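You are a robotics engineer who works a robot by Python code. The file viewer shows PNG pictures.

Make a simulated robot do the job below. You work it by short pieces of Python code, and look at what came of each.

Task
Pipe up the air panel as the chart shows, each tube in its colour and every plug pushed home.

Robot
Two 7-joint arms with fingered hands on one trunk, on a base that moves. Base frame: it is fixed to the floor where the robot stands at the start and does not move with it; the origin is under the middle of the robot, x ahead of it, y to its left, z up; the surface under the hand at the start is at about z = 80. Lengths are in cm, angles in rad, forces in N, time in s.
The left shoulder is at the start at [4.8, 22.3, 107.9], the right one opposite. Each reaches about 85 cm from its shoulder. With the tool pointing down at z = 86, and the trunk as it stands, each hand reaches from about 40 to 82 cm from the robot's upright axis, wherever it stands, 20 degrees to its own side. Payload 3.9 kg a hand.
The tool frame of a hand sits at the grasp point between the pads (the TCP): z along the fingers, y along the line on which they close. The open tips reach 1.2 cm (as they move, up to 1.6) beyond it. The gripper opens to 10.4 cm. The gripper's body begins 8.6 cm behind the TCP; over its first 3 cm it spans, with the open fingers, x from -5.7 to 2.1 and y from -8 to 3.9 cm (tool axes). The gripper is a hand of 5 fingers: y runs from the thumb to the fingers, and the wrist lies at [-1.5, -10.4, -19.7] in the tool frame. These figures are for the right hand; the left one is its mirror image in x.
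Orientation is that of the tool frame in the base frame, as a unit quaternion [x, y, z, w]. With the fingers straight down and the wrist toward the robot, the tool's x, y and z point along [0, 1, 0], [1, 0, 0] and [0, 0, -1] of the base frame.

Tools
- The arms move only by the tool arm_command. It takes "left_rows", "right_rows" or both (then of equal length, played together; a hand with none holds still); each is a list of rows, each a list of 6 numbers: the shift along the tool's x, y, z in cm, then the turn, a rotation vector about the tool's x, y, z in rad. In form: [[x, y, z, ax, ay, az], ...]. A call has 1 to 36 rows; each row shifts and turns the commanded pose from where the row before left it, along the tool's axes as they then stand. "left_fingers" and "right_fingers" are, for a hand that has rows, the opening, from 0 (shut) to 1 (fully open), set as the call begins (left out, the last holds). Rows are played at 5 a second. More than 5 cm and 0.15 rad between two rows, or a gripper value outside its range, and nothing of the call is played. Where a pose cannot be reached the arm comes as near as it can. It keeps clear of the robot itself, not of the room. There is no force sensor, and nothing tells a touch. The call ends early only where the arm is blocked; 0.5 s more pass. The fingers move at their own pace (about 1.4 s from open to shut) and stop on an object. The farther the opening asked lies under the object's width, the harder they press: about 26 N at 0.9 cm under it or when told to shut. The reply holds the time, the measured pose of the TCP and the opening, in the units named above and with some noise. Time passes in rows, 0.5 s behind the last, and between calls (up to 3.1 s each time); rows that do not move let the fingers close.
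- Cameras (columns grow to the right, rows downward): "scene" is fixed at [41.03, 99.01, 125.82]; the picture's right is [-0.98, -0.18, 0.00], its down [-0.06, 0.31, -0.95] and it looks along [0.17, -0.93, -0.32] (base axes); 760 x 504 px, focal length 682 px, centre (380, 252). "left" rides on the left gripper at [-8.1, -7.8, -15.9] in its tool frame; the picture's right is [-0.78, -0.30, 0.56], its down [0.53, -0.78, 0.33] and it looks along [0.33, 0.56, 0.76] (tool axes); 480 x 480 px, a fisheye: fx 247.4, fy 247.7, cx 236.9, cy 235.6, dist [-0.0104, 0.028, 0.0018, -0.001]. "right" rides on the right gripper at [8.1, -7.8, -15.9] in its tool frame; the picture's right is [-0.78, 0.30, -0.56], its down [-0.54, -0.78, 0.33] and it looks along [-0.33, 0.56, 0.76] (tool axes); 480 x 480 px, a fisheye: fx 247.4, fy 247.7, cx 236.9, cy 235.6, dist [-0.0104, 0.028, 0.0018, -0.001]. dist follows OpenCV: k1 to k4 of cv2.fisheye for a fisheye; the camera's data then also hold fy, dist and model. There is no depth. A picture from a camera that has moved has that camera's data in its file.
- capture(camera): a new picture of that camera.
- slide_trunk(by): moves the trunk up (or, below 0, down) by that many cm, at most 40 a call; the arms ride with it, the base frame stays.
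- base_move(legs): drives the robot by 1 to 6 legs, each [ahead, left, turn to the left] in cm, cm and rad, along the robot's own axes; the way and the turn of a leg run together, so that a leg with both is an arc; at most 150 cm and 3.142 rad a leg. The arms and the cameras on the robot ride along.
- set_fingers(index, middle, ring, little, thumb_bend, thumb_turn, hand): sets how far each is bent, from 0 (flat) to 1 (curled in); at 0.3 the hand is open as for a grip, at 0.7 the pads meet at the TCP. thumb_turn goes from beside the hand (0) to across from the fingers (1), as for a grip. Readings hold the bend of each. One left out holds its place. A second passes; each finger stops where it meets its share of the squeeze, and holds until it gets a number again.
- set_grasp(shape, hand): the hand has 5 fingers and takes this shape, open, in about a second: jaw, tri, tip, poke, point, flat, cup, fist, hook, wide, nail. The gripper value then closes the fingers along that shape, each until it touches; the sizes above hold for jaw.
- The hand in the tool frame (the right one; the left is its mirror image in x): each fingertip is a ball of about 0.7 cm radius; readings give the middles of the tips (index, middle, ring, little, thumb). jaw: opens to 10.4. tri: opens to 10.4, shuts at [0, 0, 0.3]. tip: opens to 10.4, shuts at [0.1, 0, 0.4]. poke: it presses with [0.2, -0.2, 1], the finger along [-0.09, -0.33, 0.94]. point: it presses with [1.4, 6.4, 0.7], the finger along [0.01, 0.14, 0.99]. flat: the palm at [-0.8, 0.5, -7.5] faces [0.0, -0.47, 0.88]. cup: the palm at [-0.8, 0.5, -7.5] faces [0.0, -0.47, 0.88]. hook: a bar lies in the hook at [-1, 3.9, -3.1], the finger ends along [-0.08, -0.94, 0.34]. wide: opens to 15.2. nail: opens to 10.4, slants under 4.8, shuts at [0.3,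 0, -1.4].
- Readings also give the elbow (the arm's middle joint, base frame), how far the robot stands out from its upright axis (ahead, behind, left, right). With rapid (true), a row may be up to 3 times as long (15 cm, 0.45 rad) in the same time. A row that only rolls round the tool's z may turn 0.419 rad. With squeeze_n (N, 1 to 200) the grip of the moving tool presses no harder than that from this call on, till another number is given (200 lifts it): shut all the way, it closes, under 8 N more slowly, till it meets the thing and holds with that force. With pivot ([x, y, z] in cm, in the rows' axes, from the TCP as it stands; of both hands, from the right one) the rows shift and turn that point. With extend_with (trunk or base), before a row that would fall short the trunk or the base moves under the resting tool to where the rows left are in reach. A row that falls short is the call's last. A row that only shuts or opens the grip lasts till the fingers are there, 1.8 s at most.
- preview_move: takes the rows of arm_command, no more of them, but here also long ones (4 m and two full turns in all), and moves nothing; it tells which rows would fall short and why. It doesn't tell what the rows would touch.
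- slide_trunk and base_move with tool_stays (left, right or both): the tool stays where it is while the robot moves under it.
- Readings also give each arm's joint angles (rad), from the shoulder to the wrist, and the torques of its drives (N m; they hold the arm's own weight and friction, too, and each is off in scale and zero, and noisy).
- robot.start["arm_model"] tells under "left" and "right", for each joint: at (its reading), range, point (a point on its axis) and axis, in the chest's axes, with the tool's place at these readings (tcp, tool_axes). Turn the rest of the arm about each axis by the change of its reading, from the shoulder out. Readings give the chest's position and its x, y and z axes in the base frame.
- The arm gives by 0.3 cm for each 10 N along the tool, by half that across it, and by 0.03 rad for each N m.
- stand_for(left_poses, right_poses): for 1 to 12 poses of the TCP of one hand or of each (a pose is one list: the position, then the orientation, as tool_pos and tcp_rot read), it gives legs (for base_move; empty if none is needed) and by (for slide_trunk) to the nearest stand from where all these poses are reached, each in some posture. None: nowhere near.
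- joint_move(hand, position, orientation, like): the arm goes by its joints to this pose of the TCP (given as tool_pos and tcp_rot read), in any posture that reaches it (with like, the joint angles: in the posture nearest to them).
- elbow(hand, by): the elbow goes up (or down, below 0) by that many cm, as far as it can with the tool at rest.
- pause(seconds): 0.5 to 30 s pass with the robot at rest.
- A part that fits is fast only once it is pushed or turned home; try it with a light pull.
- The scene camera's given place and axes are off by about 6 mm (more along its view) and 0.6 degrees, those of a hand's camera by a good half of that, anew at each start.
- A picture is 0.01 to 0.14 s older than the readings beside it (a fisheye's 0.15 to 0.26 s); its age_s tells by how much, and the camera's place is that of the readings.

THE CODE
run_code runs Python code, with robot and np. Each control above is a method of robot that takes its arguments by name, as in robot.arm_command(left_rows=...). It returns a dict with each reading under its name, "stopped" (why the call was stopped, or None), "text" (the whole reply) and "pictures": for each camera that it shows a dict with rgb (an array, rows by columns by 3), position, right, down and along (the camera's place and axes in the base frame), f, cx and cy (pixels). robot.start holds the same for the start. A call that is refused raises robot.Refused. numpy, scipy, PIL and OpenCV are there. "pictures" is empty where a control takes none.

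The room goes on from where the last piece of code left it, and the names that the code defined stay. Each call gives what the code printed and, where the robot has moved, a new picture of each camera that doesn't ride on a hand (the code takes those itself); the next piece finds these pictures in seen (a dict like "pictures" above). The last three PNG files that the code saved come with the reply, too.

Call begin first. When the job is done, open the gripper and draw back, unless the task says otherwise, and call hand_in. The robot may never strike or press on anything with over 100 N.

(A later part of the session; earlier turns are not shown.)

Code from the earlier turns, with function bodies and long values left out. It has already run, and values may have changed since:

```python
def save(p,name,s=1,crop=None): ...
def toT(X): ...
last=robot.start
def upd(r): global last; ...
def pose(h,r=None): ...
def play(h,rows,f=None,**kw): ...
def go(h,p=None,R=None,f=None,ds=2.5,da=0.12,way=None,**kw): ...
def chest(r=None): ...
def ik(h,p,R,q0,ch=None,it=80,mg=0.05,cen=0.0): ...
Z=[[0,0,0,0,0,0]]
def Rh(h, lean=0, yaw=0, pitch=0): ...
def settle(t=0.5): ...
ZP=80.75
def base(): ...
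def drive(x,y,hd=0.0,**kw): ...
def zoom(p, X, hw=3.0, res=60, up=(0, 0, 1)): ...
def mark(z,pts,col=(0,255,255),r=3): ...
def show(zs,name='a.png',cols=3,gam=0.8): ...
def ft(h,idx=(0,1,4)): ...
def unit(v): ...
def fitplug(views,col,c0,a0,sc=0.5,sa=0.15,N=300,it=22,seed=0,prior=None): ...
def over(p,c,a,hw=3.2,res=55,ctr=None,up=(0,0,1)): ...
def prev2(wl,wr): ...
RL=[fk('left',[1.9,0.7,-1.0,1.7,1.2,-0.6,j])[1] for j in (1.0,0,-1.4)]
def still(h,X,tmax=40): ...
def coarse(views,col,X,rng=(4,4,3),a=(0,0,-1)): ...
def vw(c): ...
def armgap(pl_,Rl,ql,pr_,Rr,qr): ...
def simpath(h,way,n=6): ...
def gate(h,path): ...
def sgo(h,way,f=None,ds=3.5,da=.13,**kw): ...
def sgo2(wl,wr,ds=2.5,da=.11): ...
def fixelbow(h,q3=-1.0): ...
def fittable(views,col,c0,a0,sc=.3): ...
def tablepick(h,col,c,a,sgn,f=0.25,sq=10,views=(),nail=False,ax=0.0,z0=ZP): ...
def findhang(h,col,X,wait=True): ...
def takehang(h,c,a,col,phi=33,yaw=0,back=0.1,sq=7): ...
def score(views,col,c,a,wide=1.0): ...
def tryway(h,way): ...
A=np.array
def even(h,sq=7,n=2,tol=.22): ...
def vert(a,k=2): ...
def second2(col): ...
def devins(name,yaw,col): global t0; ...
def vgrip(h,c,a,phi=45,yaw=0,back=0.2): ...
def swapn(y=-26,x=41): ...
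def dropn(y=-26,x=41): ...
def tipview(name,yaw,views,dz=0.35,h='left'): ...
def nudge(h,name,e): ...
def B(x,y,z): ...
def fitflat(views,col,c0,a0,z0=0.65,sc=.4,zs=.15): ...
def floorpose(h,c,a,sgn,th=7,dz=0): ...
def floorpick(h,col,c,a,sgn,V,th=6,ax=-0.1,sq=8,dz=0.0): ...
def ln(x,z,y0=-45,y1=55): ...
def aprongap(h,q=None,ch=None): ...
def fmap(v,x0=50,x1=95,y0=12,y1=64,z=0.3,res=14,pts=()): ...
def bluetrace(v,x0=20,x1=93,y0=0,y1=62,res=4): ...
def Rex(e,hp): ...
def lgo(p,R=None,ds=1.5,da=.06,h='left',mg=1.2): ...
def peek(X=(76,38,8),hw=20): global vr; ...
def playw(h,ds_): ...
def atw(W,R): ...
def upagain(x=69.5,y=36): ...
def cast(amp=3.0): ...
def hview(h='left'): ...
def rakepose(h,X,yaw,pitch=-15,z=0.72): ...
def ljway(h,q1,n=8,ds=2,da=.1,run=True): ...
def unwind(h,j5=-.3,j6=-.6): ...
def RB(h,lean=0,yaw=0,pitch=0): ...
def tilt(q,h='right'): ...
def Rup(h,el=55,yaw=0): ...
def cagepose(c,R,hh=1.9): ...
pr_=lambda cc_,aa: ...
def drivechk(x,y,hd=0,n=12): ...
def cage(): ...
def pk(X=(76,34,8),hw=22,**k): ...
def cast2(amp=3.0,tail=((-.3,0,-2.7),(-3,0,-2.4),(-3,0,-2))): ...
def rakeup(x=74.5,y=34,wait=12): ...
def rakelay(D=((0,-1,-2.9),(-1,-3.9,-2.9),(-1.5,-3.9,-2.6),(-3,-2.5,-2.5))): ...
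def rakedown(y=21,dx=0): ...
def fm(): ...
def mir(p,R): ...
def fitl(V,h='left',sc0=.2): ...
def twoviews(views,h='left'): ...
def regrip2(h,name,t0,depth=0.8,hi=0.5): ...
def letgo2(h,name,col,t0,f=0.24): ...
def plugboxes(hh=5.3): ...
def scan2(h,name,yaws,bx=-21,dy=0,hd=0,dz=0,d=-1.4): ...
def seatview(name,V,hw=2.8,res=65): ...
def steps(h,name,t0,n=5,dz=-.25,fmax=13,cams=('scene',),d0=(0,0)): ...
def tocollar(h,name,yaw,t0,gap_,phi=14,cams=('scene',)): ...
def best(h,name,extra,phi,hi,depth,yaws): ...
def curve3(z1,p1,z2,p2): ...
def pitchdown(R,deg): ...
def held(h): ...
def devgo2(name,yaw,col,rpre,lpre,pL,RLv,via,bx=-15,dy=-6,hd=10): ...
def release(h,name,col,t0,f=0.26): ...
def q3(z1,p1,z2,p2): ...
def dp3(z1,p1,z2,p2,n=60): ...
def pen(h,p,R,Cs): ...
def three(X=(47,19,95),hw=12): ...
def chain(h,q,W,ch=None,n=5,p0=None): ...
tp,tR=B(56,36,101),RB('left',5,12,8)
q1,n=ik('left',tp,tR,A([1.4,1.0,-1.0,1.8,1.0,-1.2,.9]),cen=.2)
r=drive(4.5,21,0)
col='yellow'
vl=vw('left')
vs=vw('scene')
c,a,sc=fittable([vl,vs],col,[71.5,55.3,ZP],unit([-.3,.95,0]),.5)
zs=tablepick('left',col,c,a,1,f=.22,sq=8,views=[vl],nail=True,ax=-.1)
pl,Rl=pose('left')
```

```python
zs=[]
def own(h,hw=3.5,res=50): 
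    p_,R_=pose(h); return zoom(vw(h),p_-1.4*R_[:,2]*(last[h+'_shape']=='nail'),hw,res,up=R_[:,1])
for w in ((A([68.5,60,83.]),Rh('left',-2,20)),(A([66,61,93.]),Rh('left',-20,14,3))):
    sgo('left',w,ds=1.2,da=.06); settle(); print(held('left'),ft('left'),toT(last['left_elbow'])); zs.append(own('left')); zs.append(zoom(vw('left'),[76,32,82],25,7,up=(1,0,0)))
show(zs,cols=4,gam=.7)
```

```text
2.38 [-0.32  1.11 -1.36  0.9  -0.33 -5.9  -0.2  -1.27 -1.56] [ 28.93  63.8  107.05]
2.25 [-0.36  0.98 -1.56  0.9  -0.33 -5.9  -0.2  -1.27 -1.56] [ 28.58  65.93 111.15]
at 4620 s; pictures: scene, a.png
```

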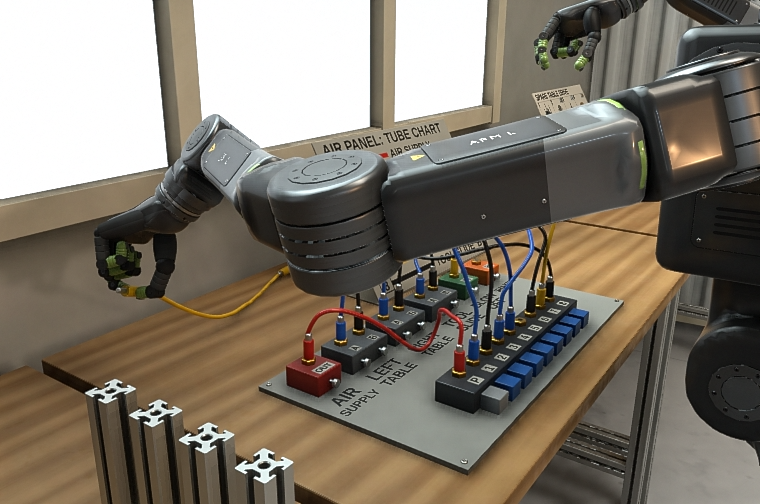

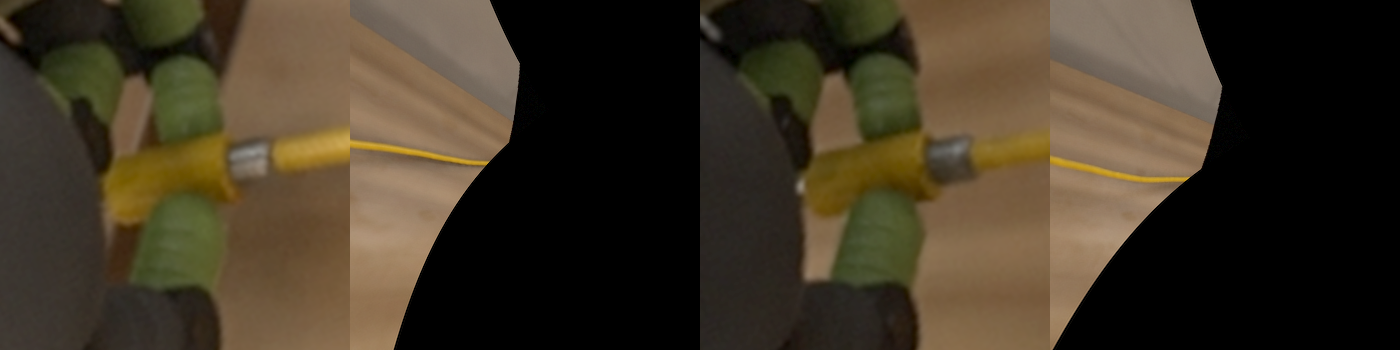

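```python
zs=[]
for w in ((A([65,61,103.]),Rh('left',-35,5,5)),(A([64,60.5,114.]),Rh('left',-50,-8,6)),(A([63,60,126.]),Rh('left',-65,-25,8))):
    sgo('left',w,ds=1.3,da=.06); settle(); print(held('left'),ft('left'),toT(last['left_elbow'])); zs.append(own('left'))
show(zs,cols=4,gam=.7)
```

```text
2.28 [-0.36  0.98 -1.56  0.9  -0.33 -5.9  -0.14 -1.3  -1.53] [ 28.67  66.76 114.98]
2.24 [-0.43  0.94 -1.51  0.9  -0.33 -5.9  -0.14 -1.3  -1.53] [ 27.68  68.2  118.66]
2.42 [-0.42  1.12 -1.43  0.9  -0.33 -5.9  -0.14 -1.3  -1.53] [ 24.57  70.08 121.87]
at 4629 s; pictures: scene, a.png
```

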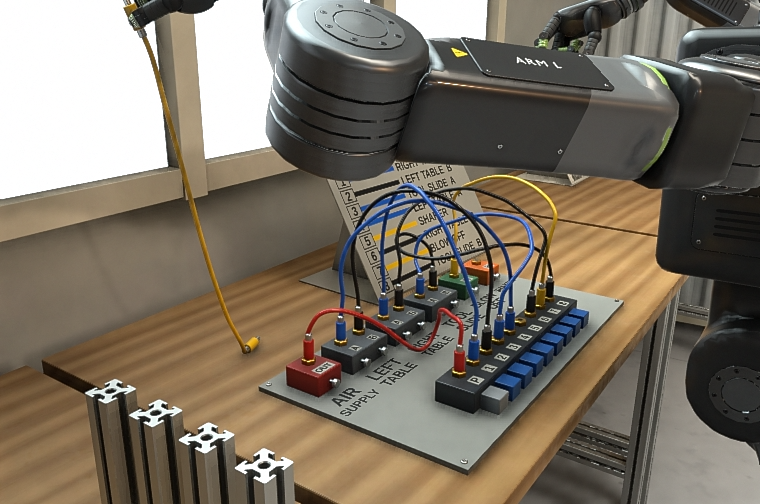

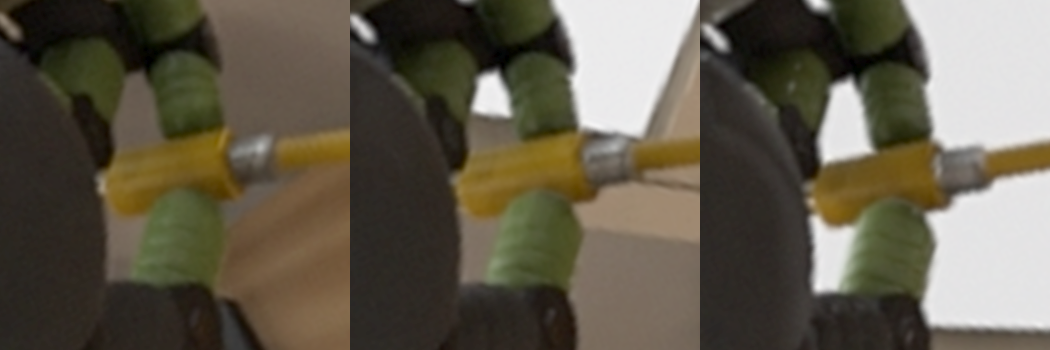

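```python
zs=[]
for w,d in (((A([64,55,130.]),Rh('left',-74,-32,8)),.8),((A([64,55,136.]),Rh('left',-80,-40,9)),.7),((A([62,59,152.]),Rh('left',-80,-45,10)),1.2)):
    sgo('left',w,ds=d,da=.05); settle(1); print(held('left'),ft('left'),toT(last['left_elbow'])); zs.append(own('left'))
show(zs,cols=4,gam=.7); print(A(last['left_joint angles']))
```

```text
2.42 [-0.42  1.12 -1.43  0.9  -0.33 -5.9  -0.14 -1.3  -1.53] [ 26.39  68.26 122.99]
2.42 [-0.42  1.12 -1.43  0.9  -0.33 -5.9  -0.14 -1.3  -1.53] [ 24.86  69.22 124.49]
2.28 [-0.29  1.03 -1.38  0.9  -0.33 -5.9  -0.28 -1.25 -1.46] [ 25.46  66.26 131.52]
[ 2.16  0.84 -1.09  1.29  1.11 -1.19 -1.05]
at 4640 s; pictures: scene, a.png
```

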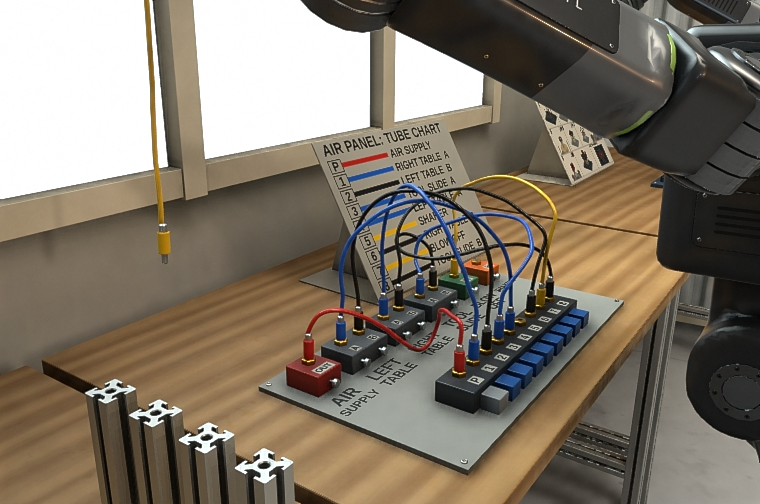

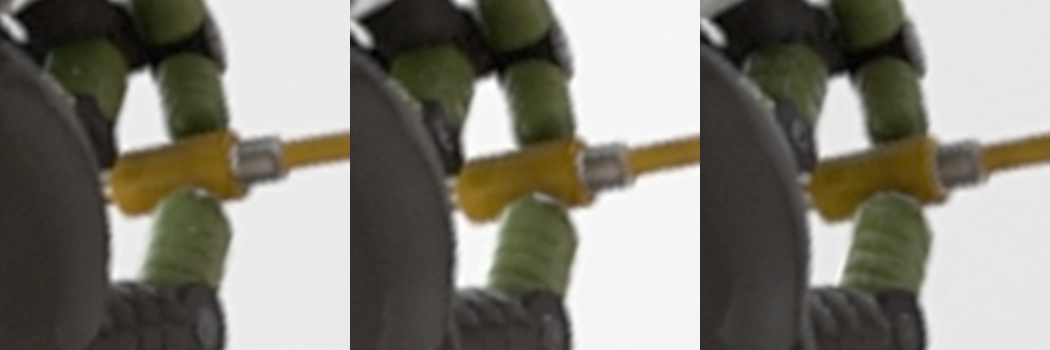

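```python
r=drive(-37,21,0); print(r.get('stopped'),base(),held('left'),pose('left')[0]); settle(3)
LW=[(B(58,22,152),RB('left',-80,-55,10)),(B(58.3,6,153),RB('left',-80,-62,10))]
tryway('left',LW)
r=drive(-37,-28,0); print(r.get('stopped'),base(),held('left'),pose('left')[0]); settle(2); save(vw('right'),'a.png',1.5)
```

```text
None [-36.46  20.61   0.  ] 2.28 [ 20.98  59.29 152.08]
[ 21.5  42.7 152. ] [ 2.16  0.62 -1.1   1.38  1.08 -1.2  -0.85] x [0.14 0.1  0.98] err 0.00 margin 0.80
[ 21.83  26.7  153.  ] [ 2.2   0.3  -1.14  1.23  1.03 -1.17 -0.74] x [0.15 0.08 0.98] err 0.00 margin 0.70
(40.1, 'arch', 'elbow', [21.8, 26.7, 153.0]) every row is in reach
left fingertips at the last pose, as now bent (base frame): [[29.4, 14.2, 153.0], [25.3, 16.0, 154.9], [25.1, 16.2, 156.7], [24.8, 16.4, 157.9], [29.6, 16.5, 153.0]]
None [-36.95 -27.73  -0.  ] 2.28 [ 20.31  10.83 152.01]
at 4655 s; pictures: scene, a.png
```

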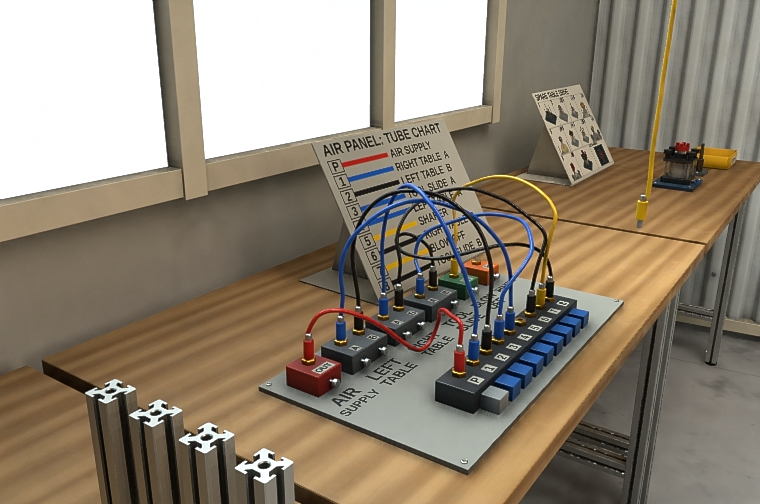

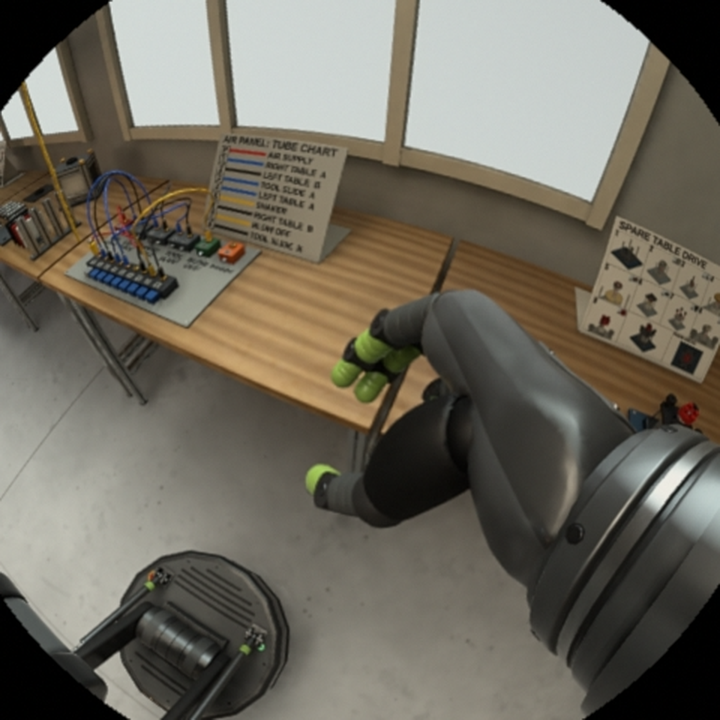

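```python
LW=[(B(58,22,152),RB('left',-80,-55,10)),(B(58.3,6,153),RB('left',-80,-62,10))]
for w in LW: sgo('left',w,ds=1.3,da=.05); print(held('left'))
settle(2); r=drive(-17.3,-28,0); print(r.get('stopped'),base(),held('left'))
r=upd(robot.slide_trunk(by=-8.)); print(r.get('stopped'),chest()[0],pose('left')[0],held('left'),A(last['left_joint angles']))
play('right',Z,0.36); sgo('right',(B(52,-24,104),RB('right',50,0,5)),ds=3); print(fixelbow('right'))
vr=vw('right'); vs=vw('scene'); X=A([40.5,-21.5,95]); show([zoom(vr,X,9,25),zoom(vs,X,9,25)],gam=.7)
```

```text
2.33
2.33
None [-17.39 -27.92   0.  ] 2.33
None [-17.56 -28.01 110.61] [ 40.74 -21.85 144.95] 2.33 [ 2.1   0.22 -0.78  1.31  0.8  -1.38 -0.85]
[ 1.66  1.32 -1.38  1.89  1.81 -0.67  0.84]
at 4679 s; pictures: scene, a.png
```

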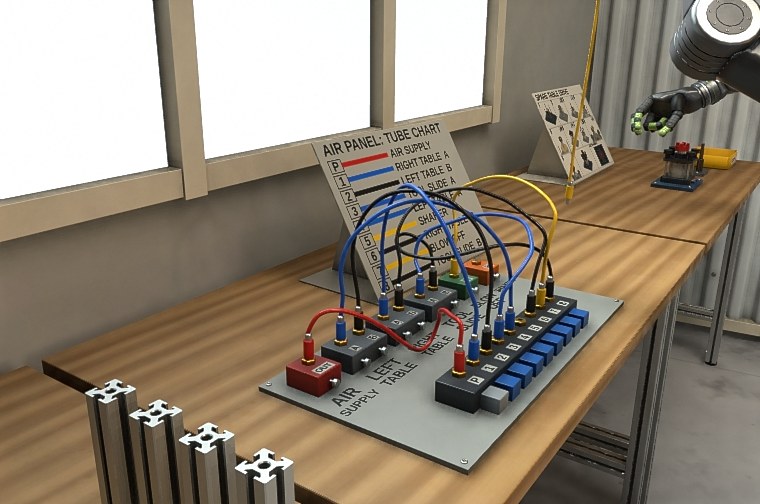

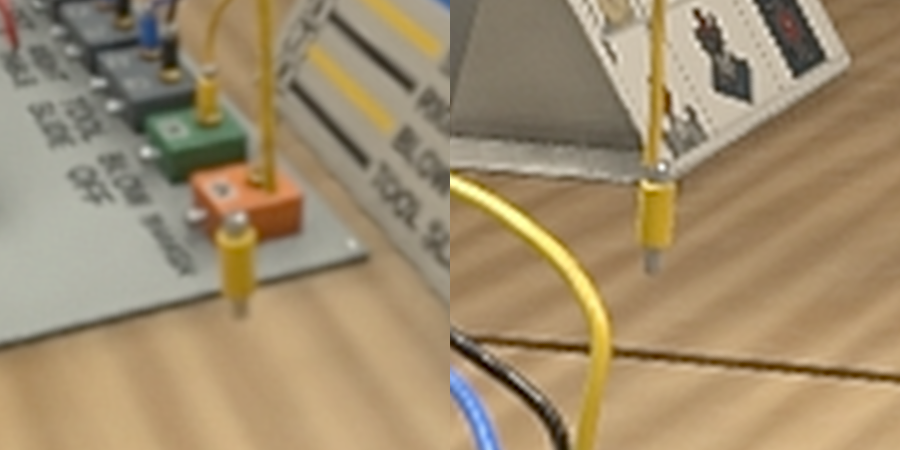

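```python
col='yellow'
c,a,V=findhang('right',col,[40.5,-21.5,94.5]); zs=[over(p,c,a) for p in V]; show(zs,'b.png',gam=.6)
assert np.sort([float(score([p],col,c[None],a[None])[0]) for p in V])[1]>0.3
zs+=takehang('right',c,vert(a),col,phi=30,back=0.25); even('right'); print(held('left'),held('right'))
zs.append(zoom(vw('scene'),pose('right')[0],5,35.2)); show(zs,'b.png',gam=.6)
```

```text
still (3, 0.096)
coarse [ 39.  -22.5  94.5] 1.0
fit [ 39.01 -22.65  94.75] [ 0.02  0.06 -1.  ] [0.45 0.48 0.46] 2.42
 servo [ 0.26 -0.06  0.26] [0.51]
 servo [-0.05 -0.17 -0.02] [0.44]
held right 0.39 [ 0.89  0.7   0.44 -0.89  0.99  0.39 -0.11 -1.23  0.29]
 even [ 0.89  0.7   0.44 -0.89  0.99  0.39 -0.11 -1.23  0.29]
 even [ 0.92  0.76  0.37 -0.93  0.82  0.4  -0.07 -1.38  0.31]
2.42 2.2
at 4706 s; pictures: scene, b.png
```

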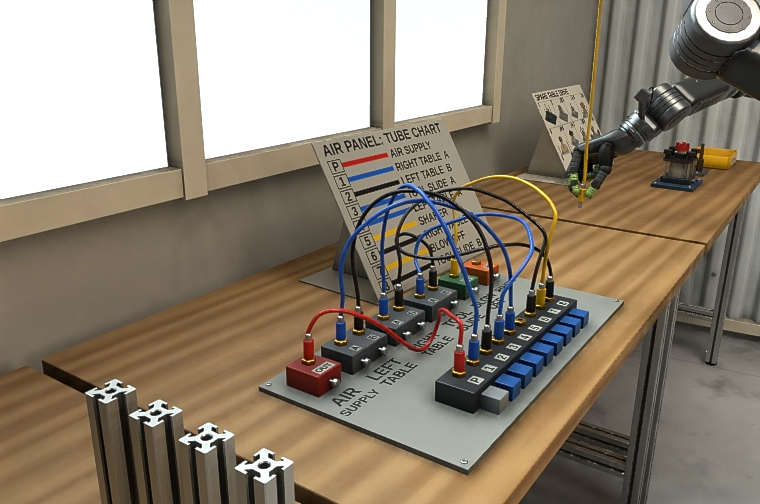

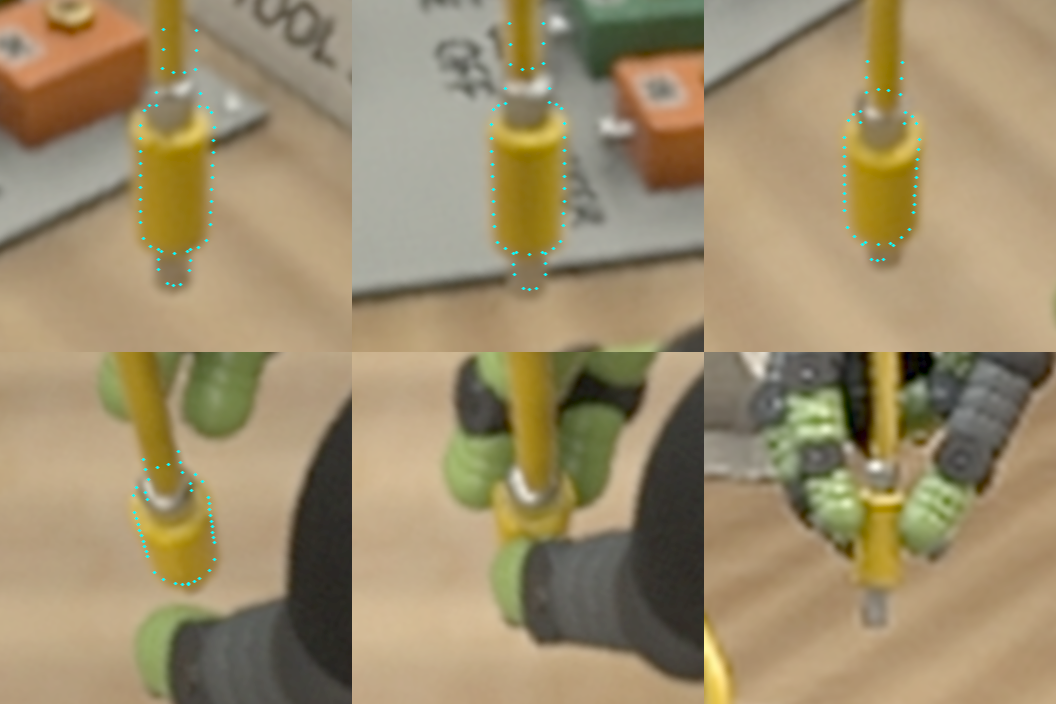

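```python
wr=[mir([42,-17,109],RL[0]),mir([44,-13,125],RL[1]),mir([46,-17,145],RL[2])]
wl=[(A([40,-18,139.]),Rh('left',-80,-60,10)),(A([38,-12,127.]),Rh('left',-75,-52,10)),(A([37,-14,119.]),Rh('left',-60,-38,8))]
a_,b_=simpath('left',wl),simpath('right',wr); print(min(armgap(*x,*y) for x,y in zip(a_,b_)),gate('left',a_),gate('right',b_),prev2(wl,wr)[:100])
print(A([x[2] for x in a_])[::8],A([x[2] for x in b_])[::8])
```

```text
(12.9, 'palm', 'iMCP') (3.7, 'arch', 'elbow', [37.0, -14.0, 119.0]) (15.3, 'table', 'elbow', [42.0, -32.0, 109.0]) every row is in reach
[[ 2.07  0.24 -0.79  1.37  0.79 -1.39 -0.83]
 [ 1.84  0.47 -0.79  1.8   0.72 -1.51 -0.63]
 [ 1.67  0.45 -0.89  1.97  0.54 -1.81 -0.23]] [[ 1.9   0.51 -1.84  1.78  0.89 -0.68  1.83]
 [ 1.8   0.88 -1.53  1.8  -0.19 -0.14  1.84]
 [ 2.55  0.55 -2.    1.42 -0.62  0.04  1.22]]
at 4706 s; pictures: scene
```

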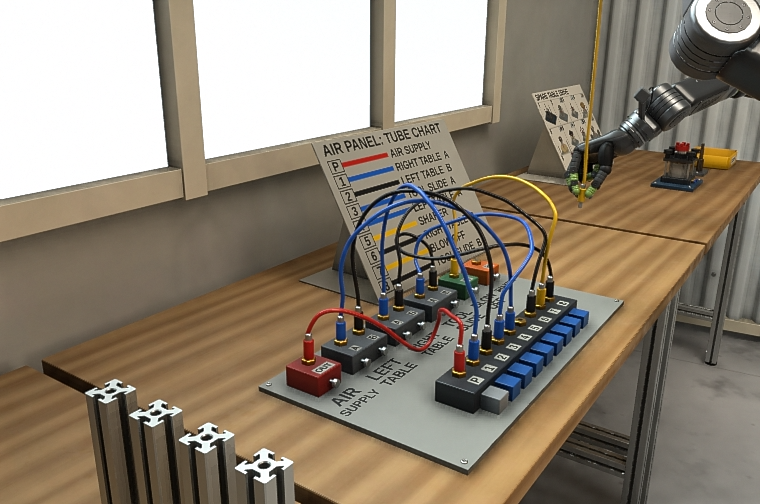

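```python
for a_,b_ in zip(wl,wr):
    sgo2(a_,b_,2,0.1); print(held('left'),held('right'),A(last['left_joint angles']),A(last['right_joint angles']))
W=[(A([38,-20,110.]),Rh('left',-30,-20,8)),(A([39,-25,102.]),Rh('left',5,-8,5))]; tryway('left',W)
show([own('left'),own('right')],gam=.7)
```

```text
2.42 2.18 [ 1.96  0.36 -0.78  1.6   0.77 -1.45 -0.75] [ 1.36  0.82 -1.21  1.81 -0.09 -0.14  1.94]
2.42 2.21 [ 1.71  0.57 -0.78  1.98  0.67 -1.56 -0.53] [ 2.18  0.84 -1.78  1.73 -0.09 -0.09  1.49]
2.41 2.27 [ 1.66  0.43 -0.89  1.97  0.53 -1.85 -0.17] [ 2.56  0.49 -1.98  1.33 -0.61  0.09  1.  ]
[ 38. -20. 110.] [ 1.56  0.24 -0.9   1.75  0.54 -1.96  0.35] x [0.3  0.81 0.5 ] err 0.01 margin 0.05
[ 39. -25. 102.] [ 1.28  0.17 -0.69  1.69  0.56 -1.82  0.74] x [ 0.14  0.99 -0.09] err 0.00 margin 0.19
(1.3, 'arch', 'elbow', [38.0, -20.0, 110.0]) every row is in reach
left fingertips at the last pose, as now bent (base frame): [[25.4, -39.8, 103.6], [24.9, -37.4, 107.8], [25.7, -35.9, 108.2], [26.2, -34.9, 108.6], [23.5, -38.3, 103.4]]
at 4716 s; pictures: scene, a.png
```

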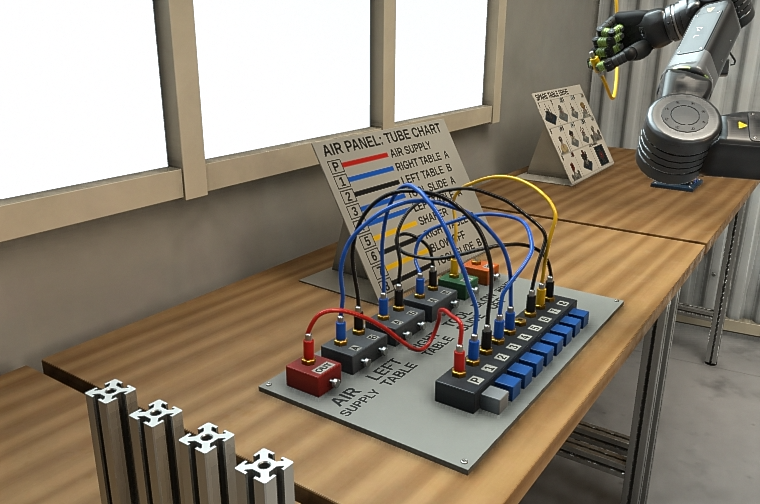

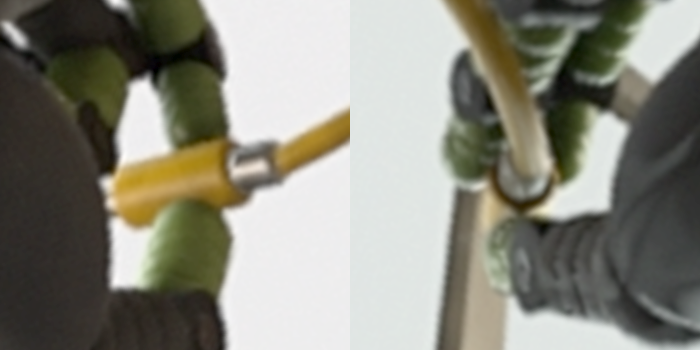

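```python
W=[(A([37.5,-21,110.]),Rh('left',-28,-28,10)),(A([38.5,-25.5,102.]),Rh('left',5,-18,6))]
for w in W:
    sgo('left',w,ds=1.4,da=.07); print(held('left'),held('right'),A(last['left_joint angles']),toT(last['left_elbow']))
settle(); show([own('left'),zoom(vw('scene'),[40,-28,108],16,10.95)],gam=.7); save(vw('left'),'b.png',1.3); print(ft('left'),ft('right'))
```

```text
2.41 2.14 [ 1.47  0.24 -0.77  1.83  0.55 -1.9   0.22] [ 17.9    1.04 105.42]
2.41 2.14 [ 1.28  0.24 -0.7   1.72  0.7  -1.71  0.63] [16.54  1.1  99.89]
[-0.35  1.02 -1.37  0.9  -0.33 -5.9  -0.32 -1.35 -1.5 ] [ 0.84  0.59  0.39 -0.91  0.74  0.48 -0.17 -1.4   0.35]
at 4721 s; pictures: scene, a.png, b.png
```

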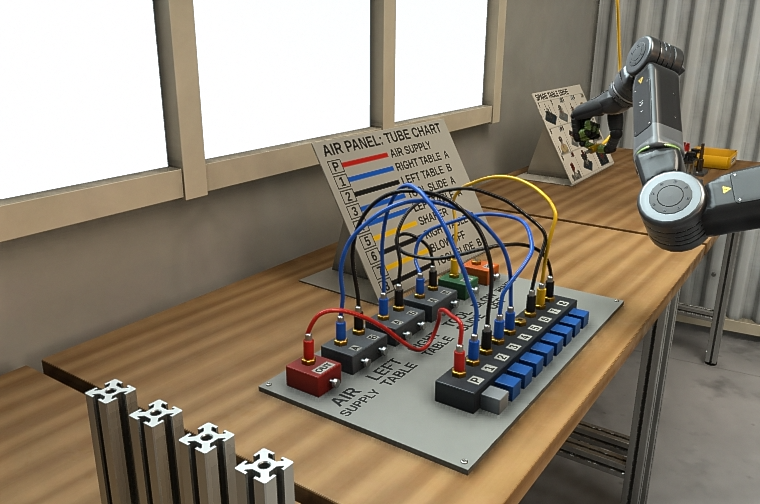

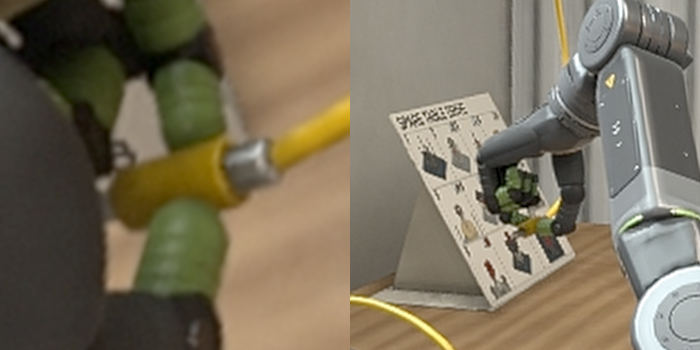

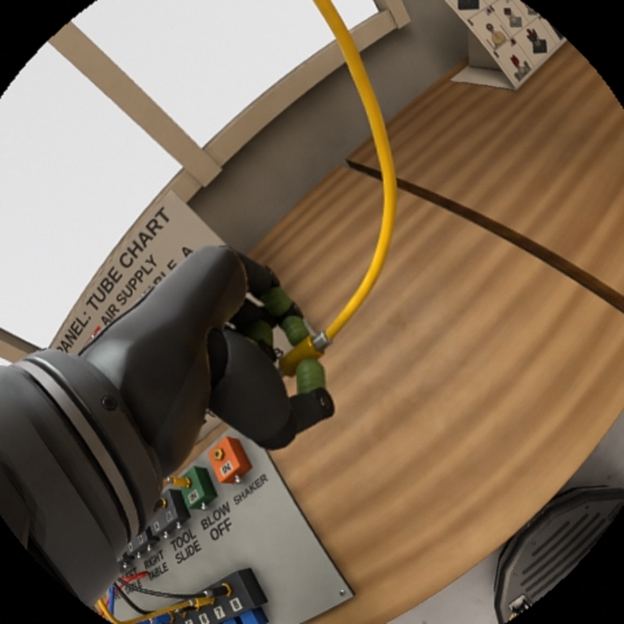

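```python
sgo('left',(A([39,-27,99.7]),Rh('left',22,-15,5)),ds=1); held('right')
play('left',Z,0.4); sgo('left',[(A([36,-20,101.]),Rh('left',30,-15,4)),(A([34,-17,101.]),Rh('left',45,-15,3))],ds=2)
upd(robot.set_grasp(shape='tri',hand='left')); play('left',Z,0.36); print(held('right'),ft('right'),toT(last['left_elbow']),A(last['left_joint angles']))
save(vw('left'),'b.png',1.3)
```

```text
Traceback (most recent call last):
  File "code435", line 2, in <module>
    play('left',Z,0.4); sgo('left',[(A([36,-20,101.]),Rh('left',30,-15,4)),(A([34,-17,101.]),Rh('left',45,-15,3))],ds=2)
                        ~~~^^^^^^^^^^^^^^^^^^^^^^^^^^^^^^^^^^^^^^^^^^^^^^^^^^^^^^^^^^^^^^^^^^^^^^^^^^^^^^^^^^^^^^^^^^^^^
  File "code62", line 24, in sgo
    if w[0]<0 or gp[0]<1.5 or 'every' not in tx: raise RuntimeError('not moved: %s %s %s'%(w,gp,tx[:250]))
                                                 ^^^^^^^^^^^^^^^^^^^^^^^^^^^^^^^^^^^^^^^^^^^^^^^^^^^^^^^^^
RuntimeError: not moved: (-0.4, 'arch', 'fa3', [34.0, -17.0, 101.0]) (19.9, 'cam', 'cam') every row is in reach
left fingertips at the last pose, as now bent (base frame): [[26.4, -30.9, 102.1], [25.7, -26.5, 103.6], [26.6, -25.0, 103.0], [27.3, -23.9, 102.7], [21.9, -27.4, 102.0]]
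at 4724 s; pictures: scene
```

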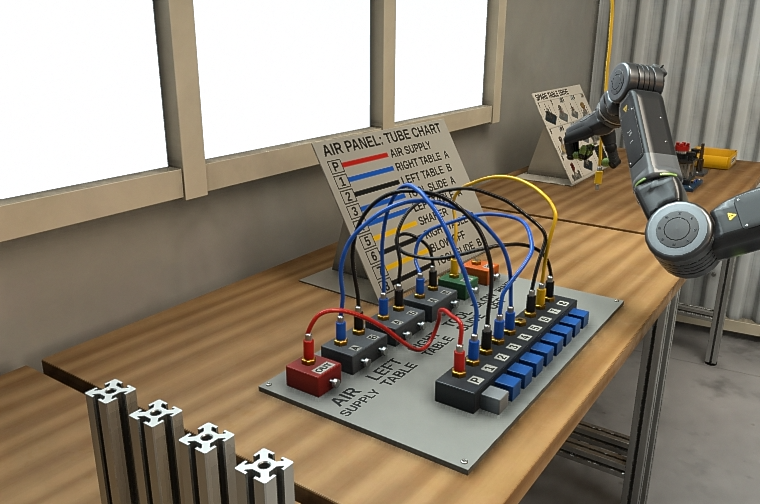

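```python
sgo('left',(A([33,-22,102.]),Rh('left',30,0,4)),ds=2)
upd(robot.set_grasp(shape='tri',hand='left')); play('left',Z,0.36); print(held('right'),ft('right'))
drive(-17.3,-35,0); print(base(),held('right'),fixelbow('left'),toT(last['left_elbow']))
KY=-63.
settle(3); vl=vw('left'); save(vl,'b.png',1.3); X=A([40.5,KY+23,96]); print(pose('right')[0]); show([zoom(vl,X,8,25),zoom(vw('scene'),X,8,25)],gam=.7)
```

```text
2.17 [ 0.95  0.57  0.39 -0.91  0.74  0.48 -0.19 -1.43  0.3 ]
[-17.21 -34.88   0.  ] 2.17 [ 1.34  0.68 -0.92  2.06  0.98 -1.39  1.38] [ 11.7    6.93 103.31]
[ 45.98 -38.83 145.11]
at 4738 s; pictures: scene, b.png, a.png
```

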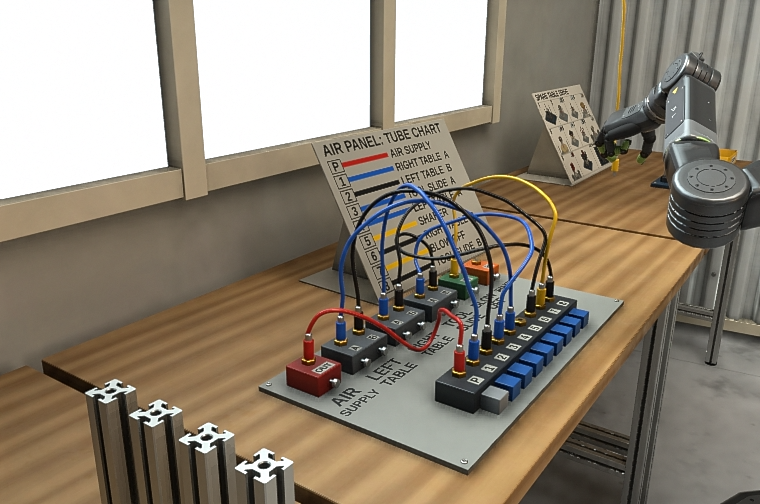

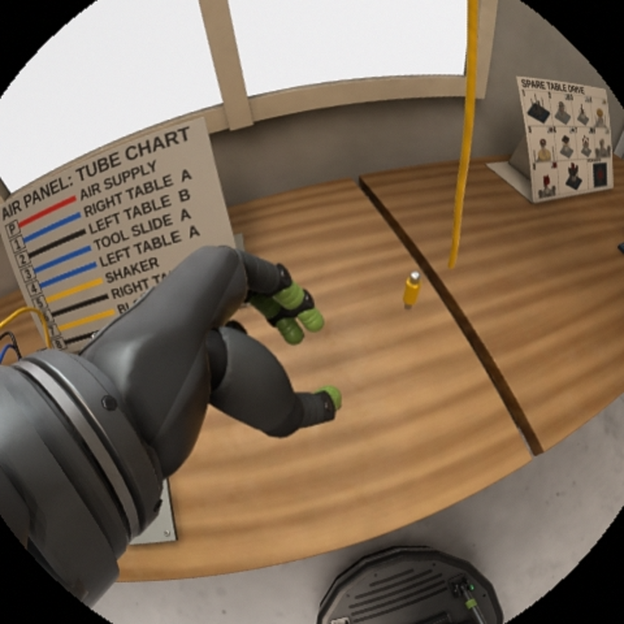

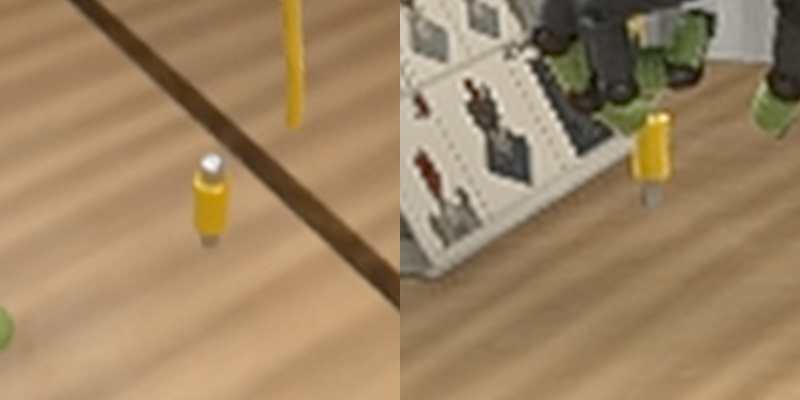

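```python
c,a,V=findhang('left',col,[40.5,KY+23,96]); zs=[over(p,c,a) for p in V]; show(zs,'b.png',gam=.6)
assert np.sort([float(score([p],col,c[None],a[None])[0]) for p in V])[1]>0.3
zs+=takehang('left',c,vert(a),col,phi=21,back=0.45); even('left',tol=.22); print(held('left'),held('right'))
zs.append(zoom(vw('scene'),pose('left')[0],5,35.2)); show(zs,'b.png',gam=.6)
```

```text
still (6, 0.046)
Traceback (most recent call last):
  File "code437", line 1, in <module>
    c,a,V=findhang('left',col,[40.5,KY+23,96]); zs=[over(p,c,a) for p in V]; show(zs,'b.png',gam=.6)
          ~~~~~~~~^^^^^^^^^^^^^^^^^^^^^^^^^^^^
  File "code86", line 12, in findhang
    sgo(h,(X+[-5,-9*s,-1],Rh(h,60,35*s))); settle(); V.append(vw(h))
    ~~~^^^^^^^^^^^^^^^^^^^^^^^^^^^^^^^^^^
  File "code62", line 24, in sgo
    if w[0]<0 or gp[0]<1.5 or 'every' not in tx: raise RuntimeError('not moved: %s %s %s'%(w,gp,tx[:250]))
                                                 ^^^^^^^^^^^^^^^^^^^^^^^^^^^^^^^^^^^^^^^^^^^^^^^^^^^^^^^^^
RuntimeError: not moved: (-0.8, 'arch', 'fa2', [35.5, -31.0, 95.0]) (31.4, 'cam', 'iMCP') every row is in reach
left fingertips at the last pose, as now bent (base frame): [[19.7, -45.7, 95.5], [20.4, -45.3, 94.0], [23.9, -39.6, 95.5], [24.9, -38.9, 94.9], [17.5, -41.1, 94.8]]
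at 4750 s; pictures: scene
```

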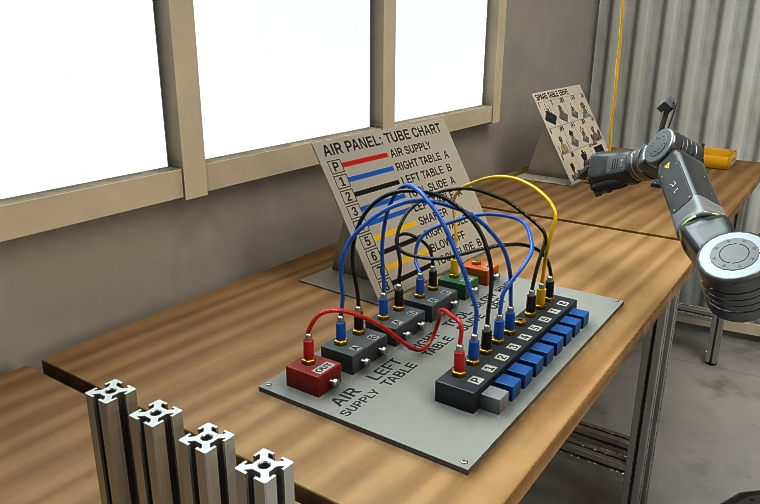

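```python
X=A([40.5,KY+23,96]); h='left'; V=[vw(h)]
sgo(h,(X+[-5,8,-1],Rh(h,55,-20)),ds=2.5); settle(); V.append(vw(h))
c0,q=coarse(V,col,X); print('coarse',c0,round(q,2)); assert q>.45
sgo(h,(c0+[-2,6,1],Rh(h,35,-5))); settle(); V.append(vw(h))
c,a,sc=fitplug(V,col,c0,[0,0,-1],0.4,.15); print('fit',c,a,sc,held('right'))
zs=[over(p,c,a) for p in V]; show(zs,'b.png',gam=.6)
assert np.sort(sc)[1]>0.3
zs+=takehang('left',c,vert(a),col,phi=21,back=0.45); even('left',tol=.22); print(held('left'),held('right'))
zs.append(zoom(vw('scene'),pose('left')[0],5,35.2)); show(zs,'b.png',gam=.6)
```

```text
coarse [ 43.   -43.5   93.75] 1.0
fit [ 42.58 -42.79  94.73] [ 0.01  0.04 -1.  ] [ 0.37  0.5  -0.04] 2.16
 servo [-0.11  0.68  0.04] [0.18]
Traceback (most recent call last):
  File "code438", line 8, in <module>
    zs+=takehang('left',c,vert(a),col,phi=21,back=0.45); even('left',tol=.22); print(held('left'),held('right'))
        ~~~~~~~~^^^^^^^^^^^^^^^^^^^^^^^^^^^^^^^^^^^^^^^
  File "code91", line 11, in takehang
    if s[0]<0.3: show(zs); raise RuntimeError('doubtful view')
                           ^^^^^^^^^^^^^^^^^^^^^^^^^^^^^^^^^^^
RuntimeError: doubtful view
at 4759 s; pictures: scene, b.png, a.png
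```

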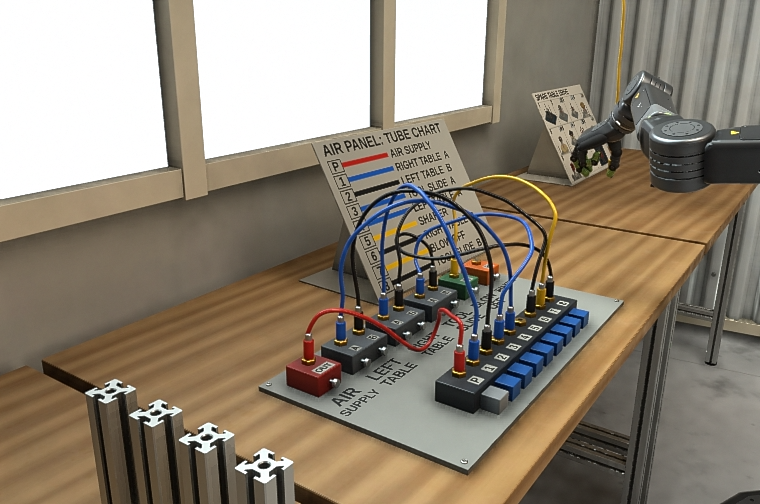

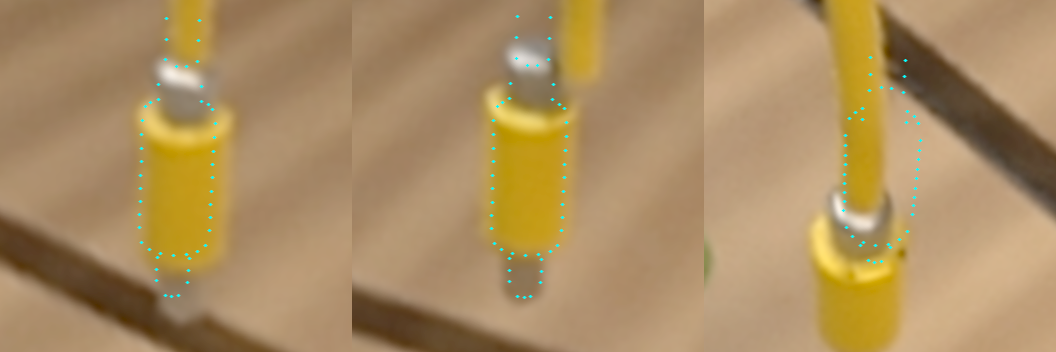

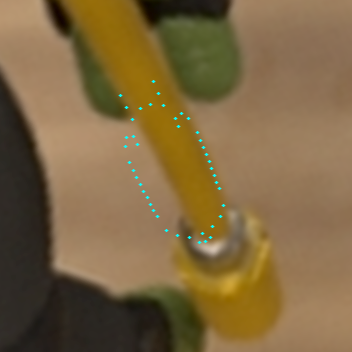

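```python
p,R=pose('left'); print(p)
go('left',p+[0.5,4,0],R,ds=.8); sgo('left',(A([37,-30,97.]),Rh('left',55,10)),ds=1.5); print(held('right'))
settle(6); print(still('left',X)); settle(3); V=[vw('left')]
sgo(h,(X+[-5,8,-1],Rh(h,55,-20)),ds=2); settle(1); V.append(vw(h)); V.append(vw('scene'))
c0,q=coarse(V[:2],col,X); print('coarse',c0,round(q,2)); show([mark(zoom(v,X,5,35),[c0],(255,0,0),2) for v in V],gam=.6)
```

```text
[ 42.5  -42.19  95.54]
2.18
(24, 0.043)
coarse [ 39.75 -39.    97.25] 1.0
at 4801 s; pictures: scene, a.png
```

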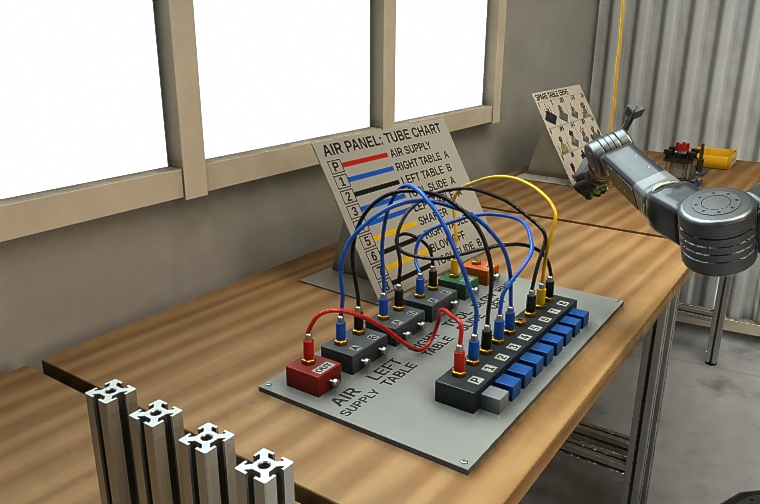

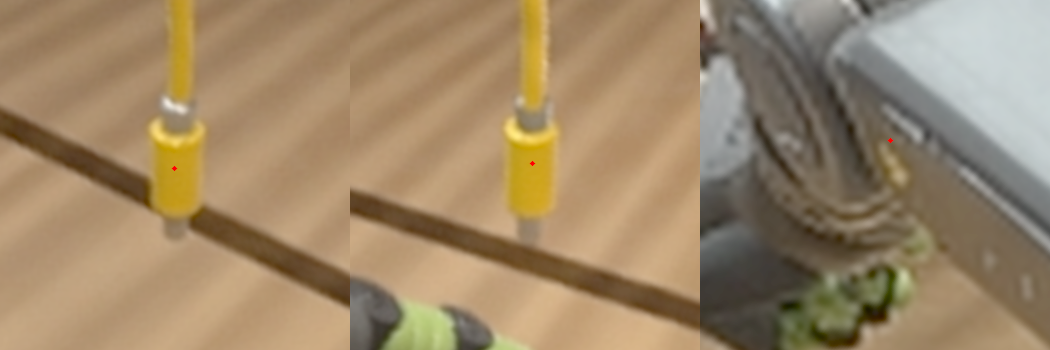

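```python
V=V[:2]; settle(3); V[1]=vw(h)
sgo(h,(c0+[-2,6,0],Rh(h,35,0)),ds=2); settle(1); V.append(vw(h))
c,a,sc=max([fitplug(V,col,c0,[0,0,-1],0.7,.1,seed=s_) for s_ in (0,1)],key=lambda r:r[2].sum()); print('fit',c,a,sc,held('right'))
zs=[over(p,c,a) for p in V]; show(zs,'b.png',gam=.6)
assert sc.min()>0.3
zs+=takehang('left',c,vert(a),col,phi=21,back=0.45); even('left',tol=.22); print(held('left'),held('right'))
zs.append(zoom(vw('scene'),pose('left')[0],5,35.2)); show(zs,'b.png',gam=.6)
```

```text
fit [ 40.52 -39.28  96.41] [ 0.02  0.01 -1.  ] [-0.07  0.58  0.55] 2.31
Traceback (most recent call last):
  File "code440", line 5, in <module>
    assert sc.min()>0.3
           ^^^^^^^^^^^^
AssertionError
at 4808 s; pictures: scene, b.png
```

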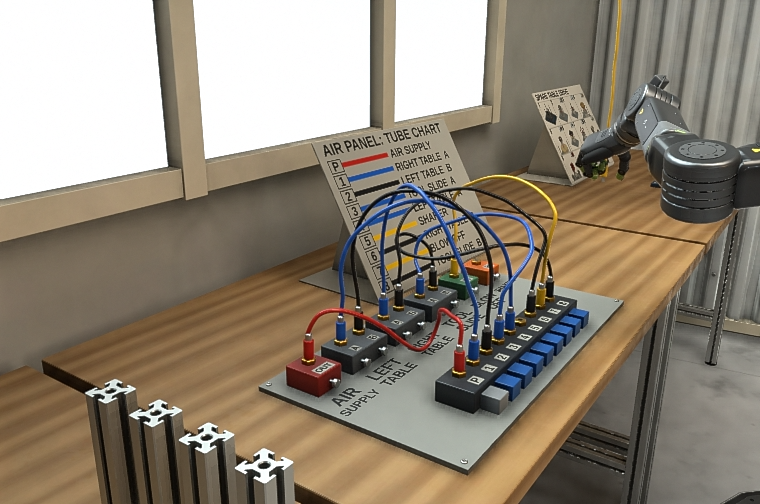

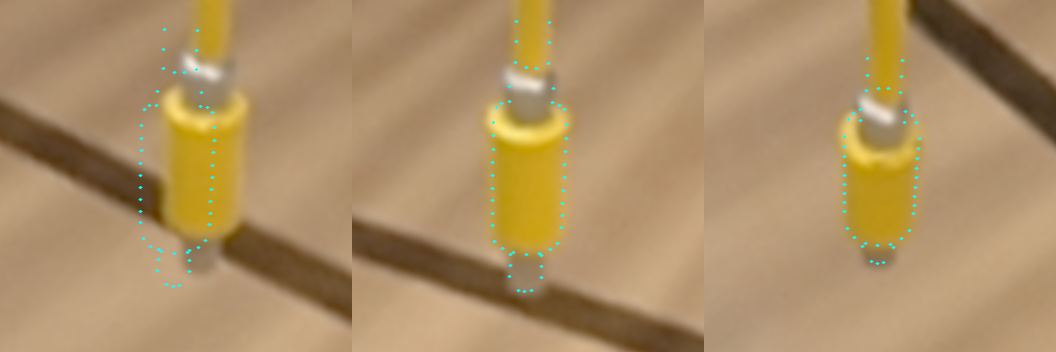

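```python
P=[]
for i in range(6):
    settle(.6); v=vw(h); c1,a1,s1=fitplug([v],col,c,a,.2,.03,it=10,prior=lambda cc_,aa:0.1*((cc_[:,2]-c[2])/.1)**2); P.append(c1); print(c1,s1)
V=[V[1],v]
sgo(h,(c+[-3,6,-1],Rh(h,62,20)),ds=2); settle(1); V.append(vw(h))
c,a,sc=max([fitplug(V,col,c,[0,0,-1],0.4,.1,seed=s_) for s_ in (0,1)],key=lambda r:r[2].sum()); print('fit',c,a,sc,held('right'),pose('right')[0])
zs=[over(p,c,a) for p in V]; show(zs,'b.png',gam=.6)
```

```text
[ 40.44 -39.22  96.41] [0.57]
[ 40.44 -39.21  96.41] [0.56]
[ 40.45 -39.22  96.41] [0.56]
[ 40.43 -39.22  96.41] [0.57]
[ 40.43 -39.21  96.41] [0.57]
[ 40.43 -39.21  96.41] [0.56]
fit [ 40.5  -39.22  96.42] [ 0.04 -0.07 -1.  ] [0.57 0.49 0.22] 2.31 [ 46.01 -38.9  145.04]
at 4814 s; pictures: scene, b.png
```

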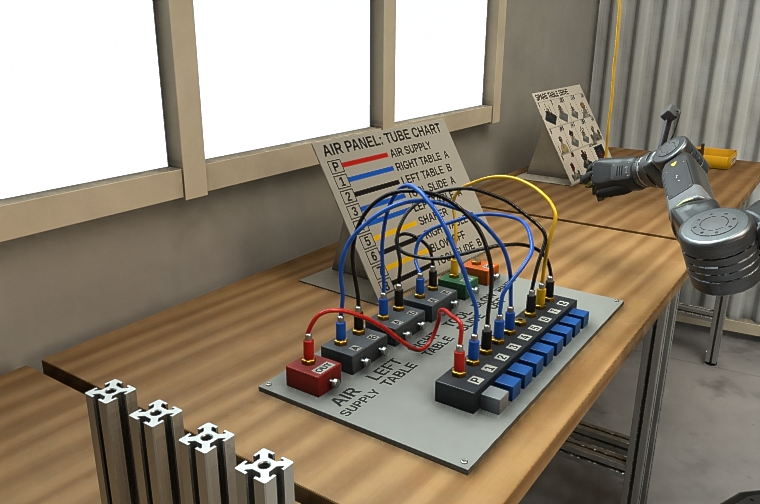

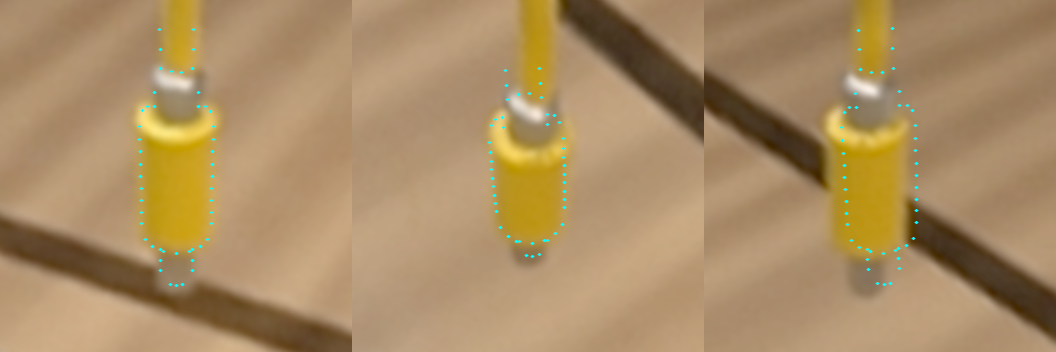

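```python
sgo(h,(c+[-1,5,0],Rh(h,30,0)),ds=2); settle(1)
c=A([40.55,-39.15,96.35]); a=A([.02,0,-1.])
zs=takehang('left',c,vert(a),col,phi=21,back=0.45); even('left',tol=.22); print(held('left'),held('right'))
zs.append(own('left',3.2,55)); zs.append(zoom(vw('scene'),pose('left')[0],5,35.2)); show(zs,'b.png',gam=.6,cols=4)
```

```text
servo [ 0.4  -0.1  -0.05] [0.47]
 servo [-0.26  0.18  0.14] [0.5]
 servo [ 0.01 -0.08  0.12] [0.5]
held left 0.63 [-0.87  1.05  0.4   0.91  0.8   0.33 -0.03 -1.17  0.29]
 even [-0.87  1.05  0.4   0.91  0.8   0.33 -0.03 -1.17  0.29]
 even [-0.89  0.99  0.25  0.92  0.67  0.38  0.04 -1.39  0.2 ]
 even [-0.95  1.03  0.4   0.87  0.91  0.36  0.03 -1.16  0.3 ]
2.19 2.27
at 4839 s; pictures: scene, b.png
```

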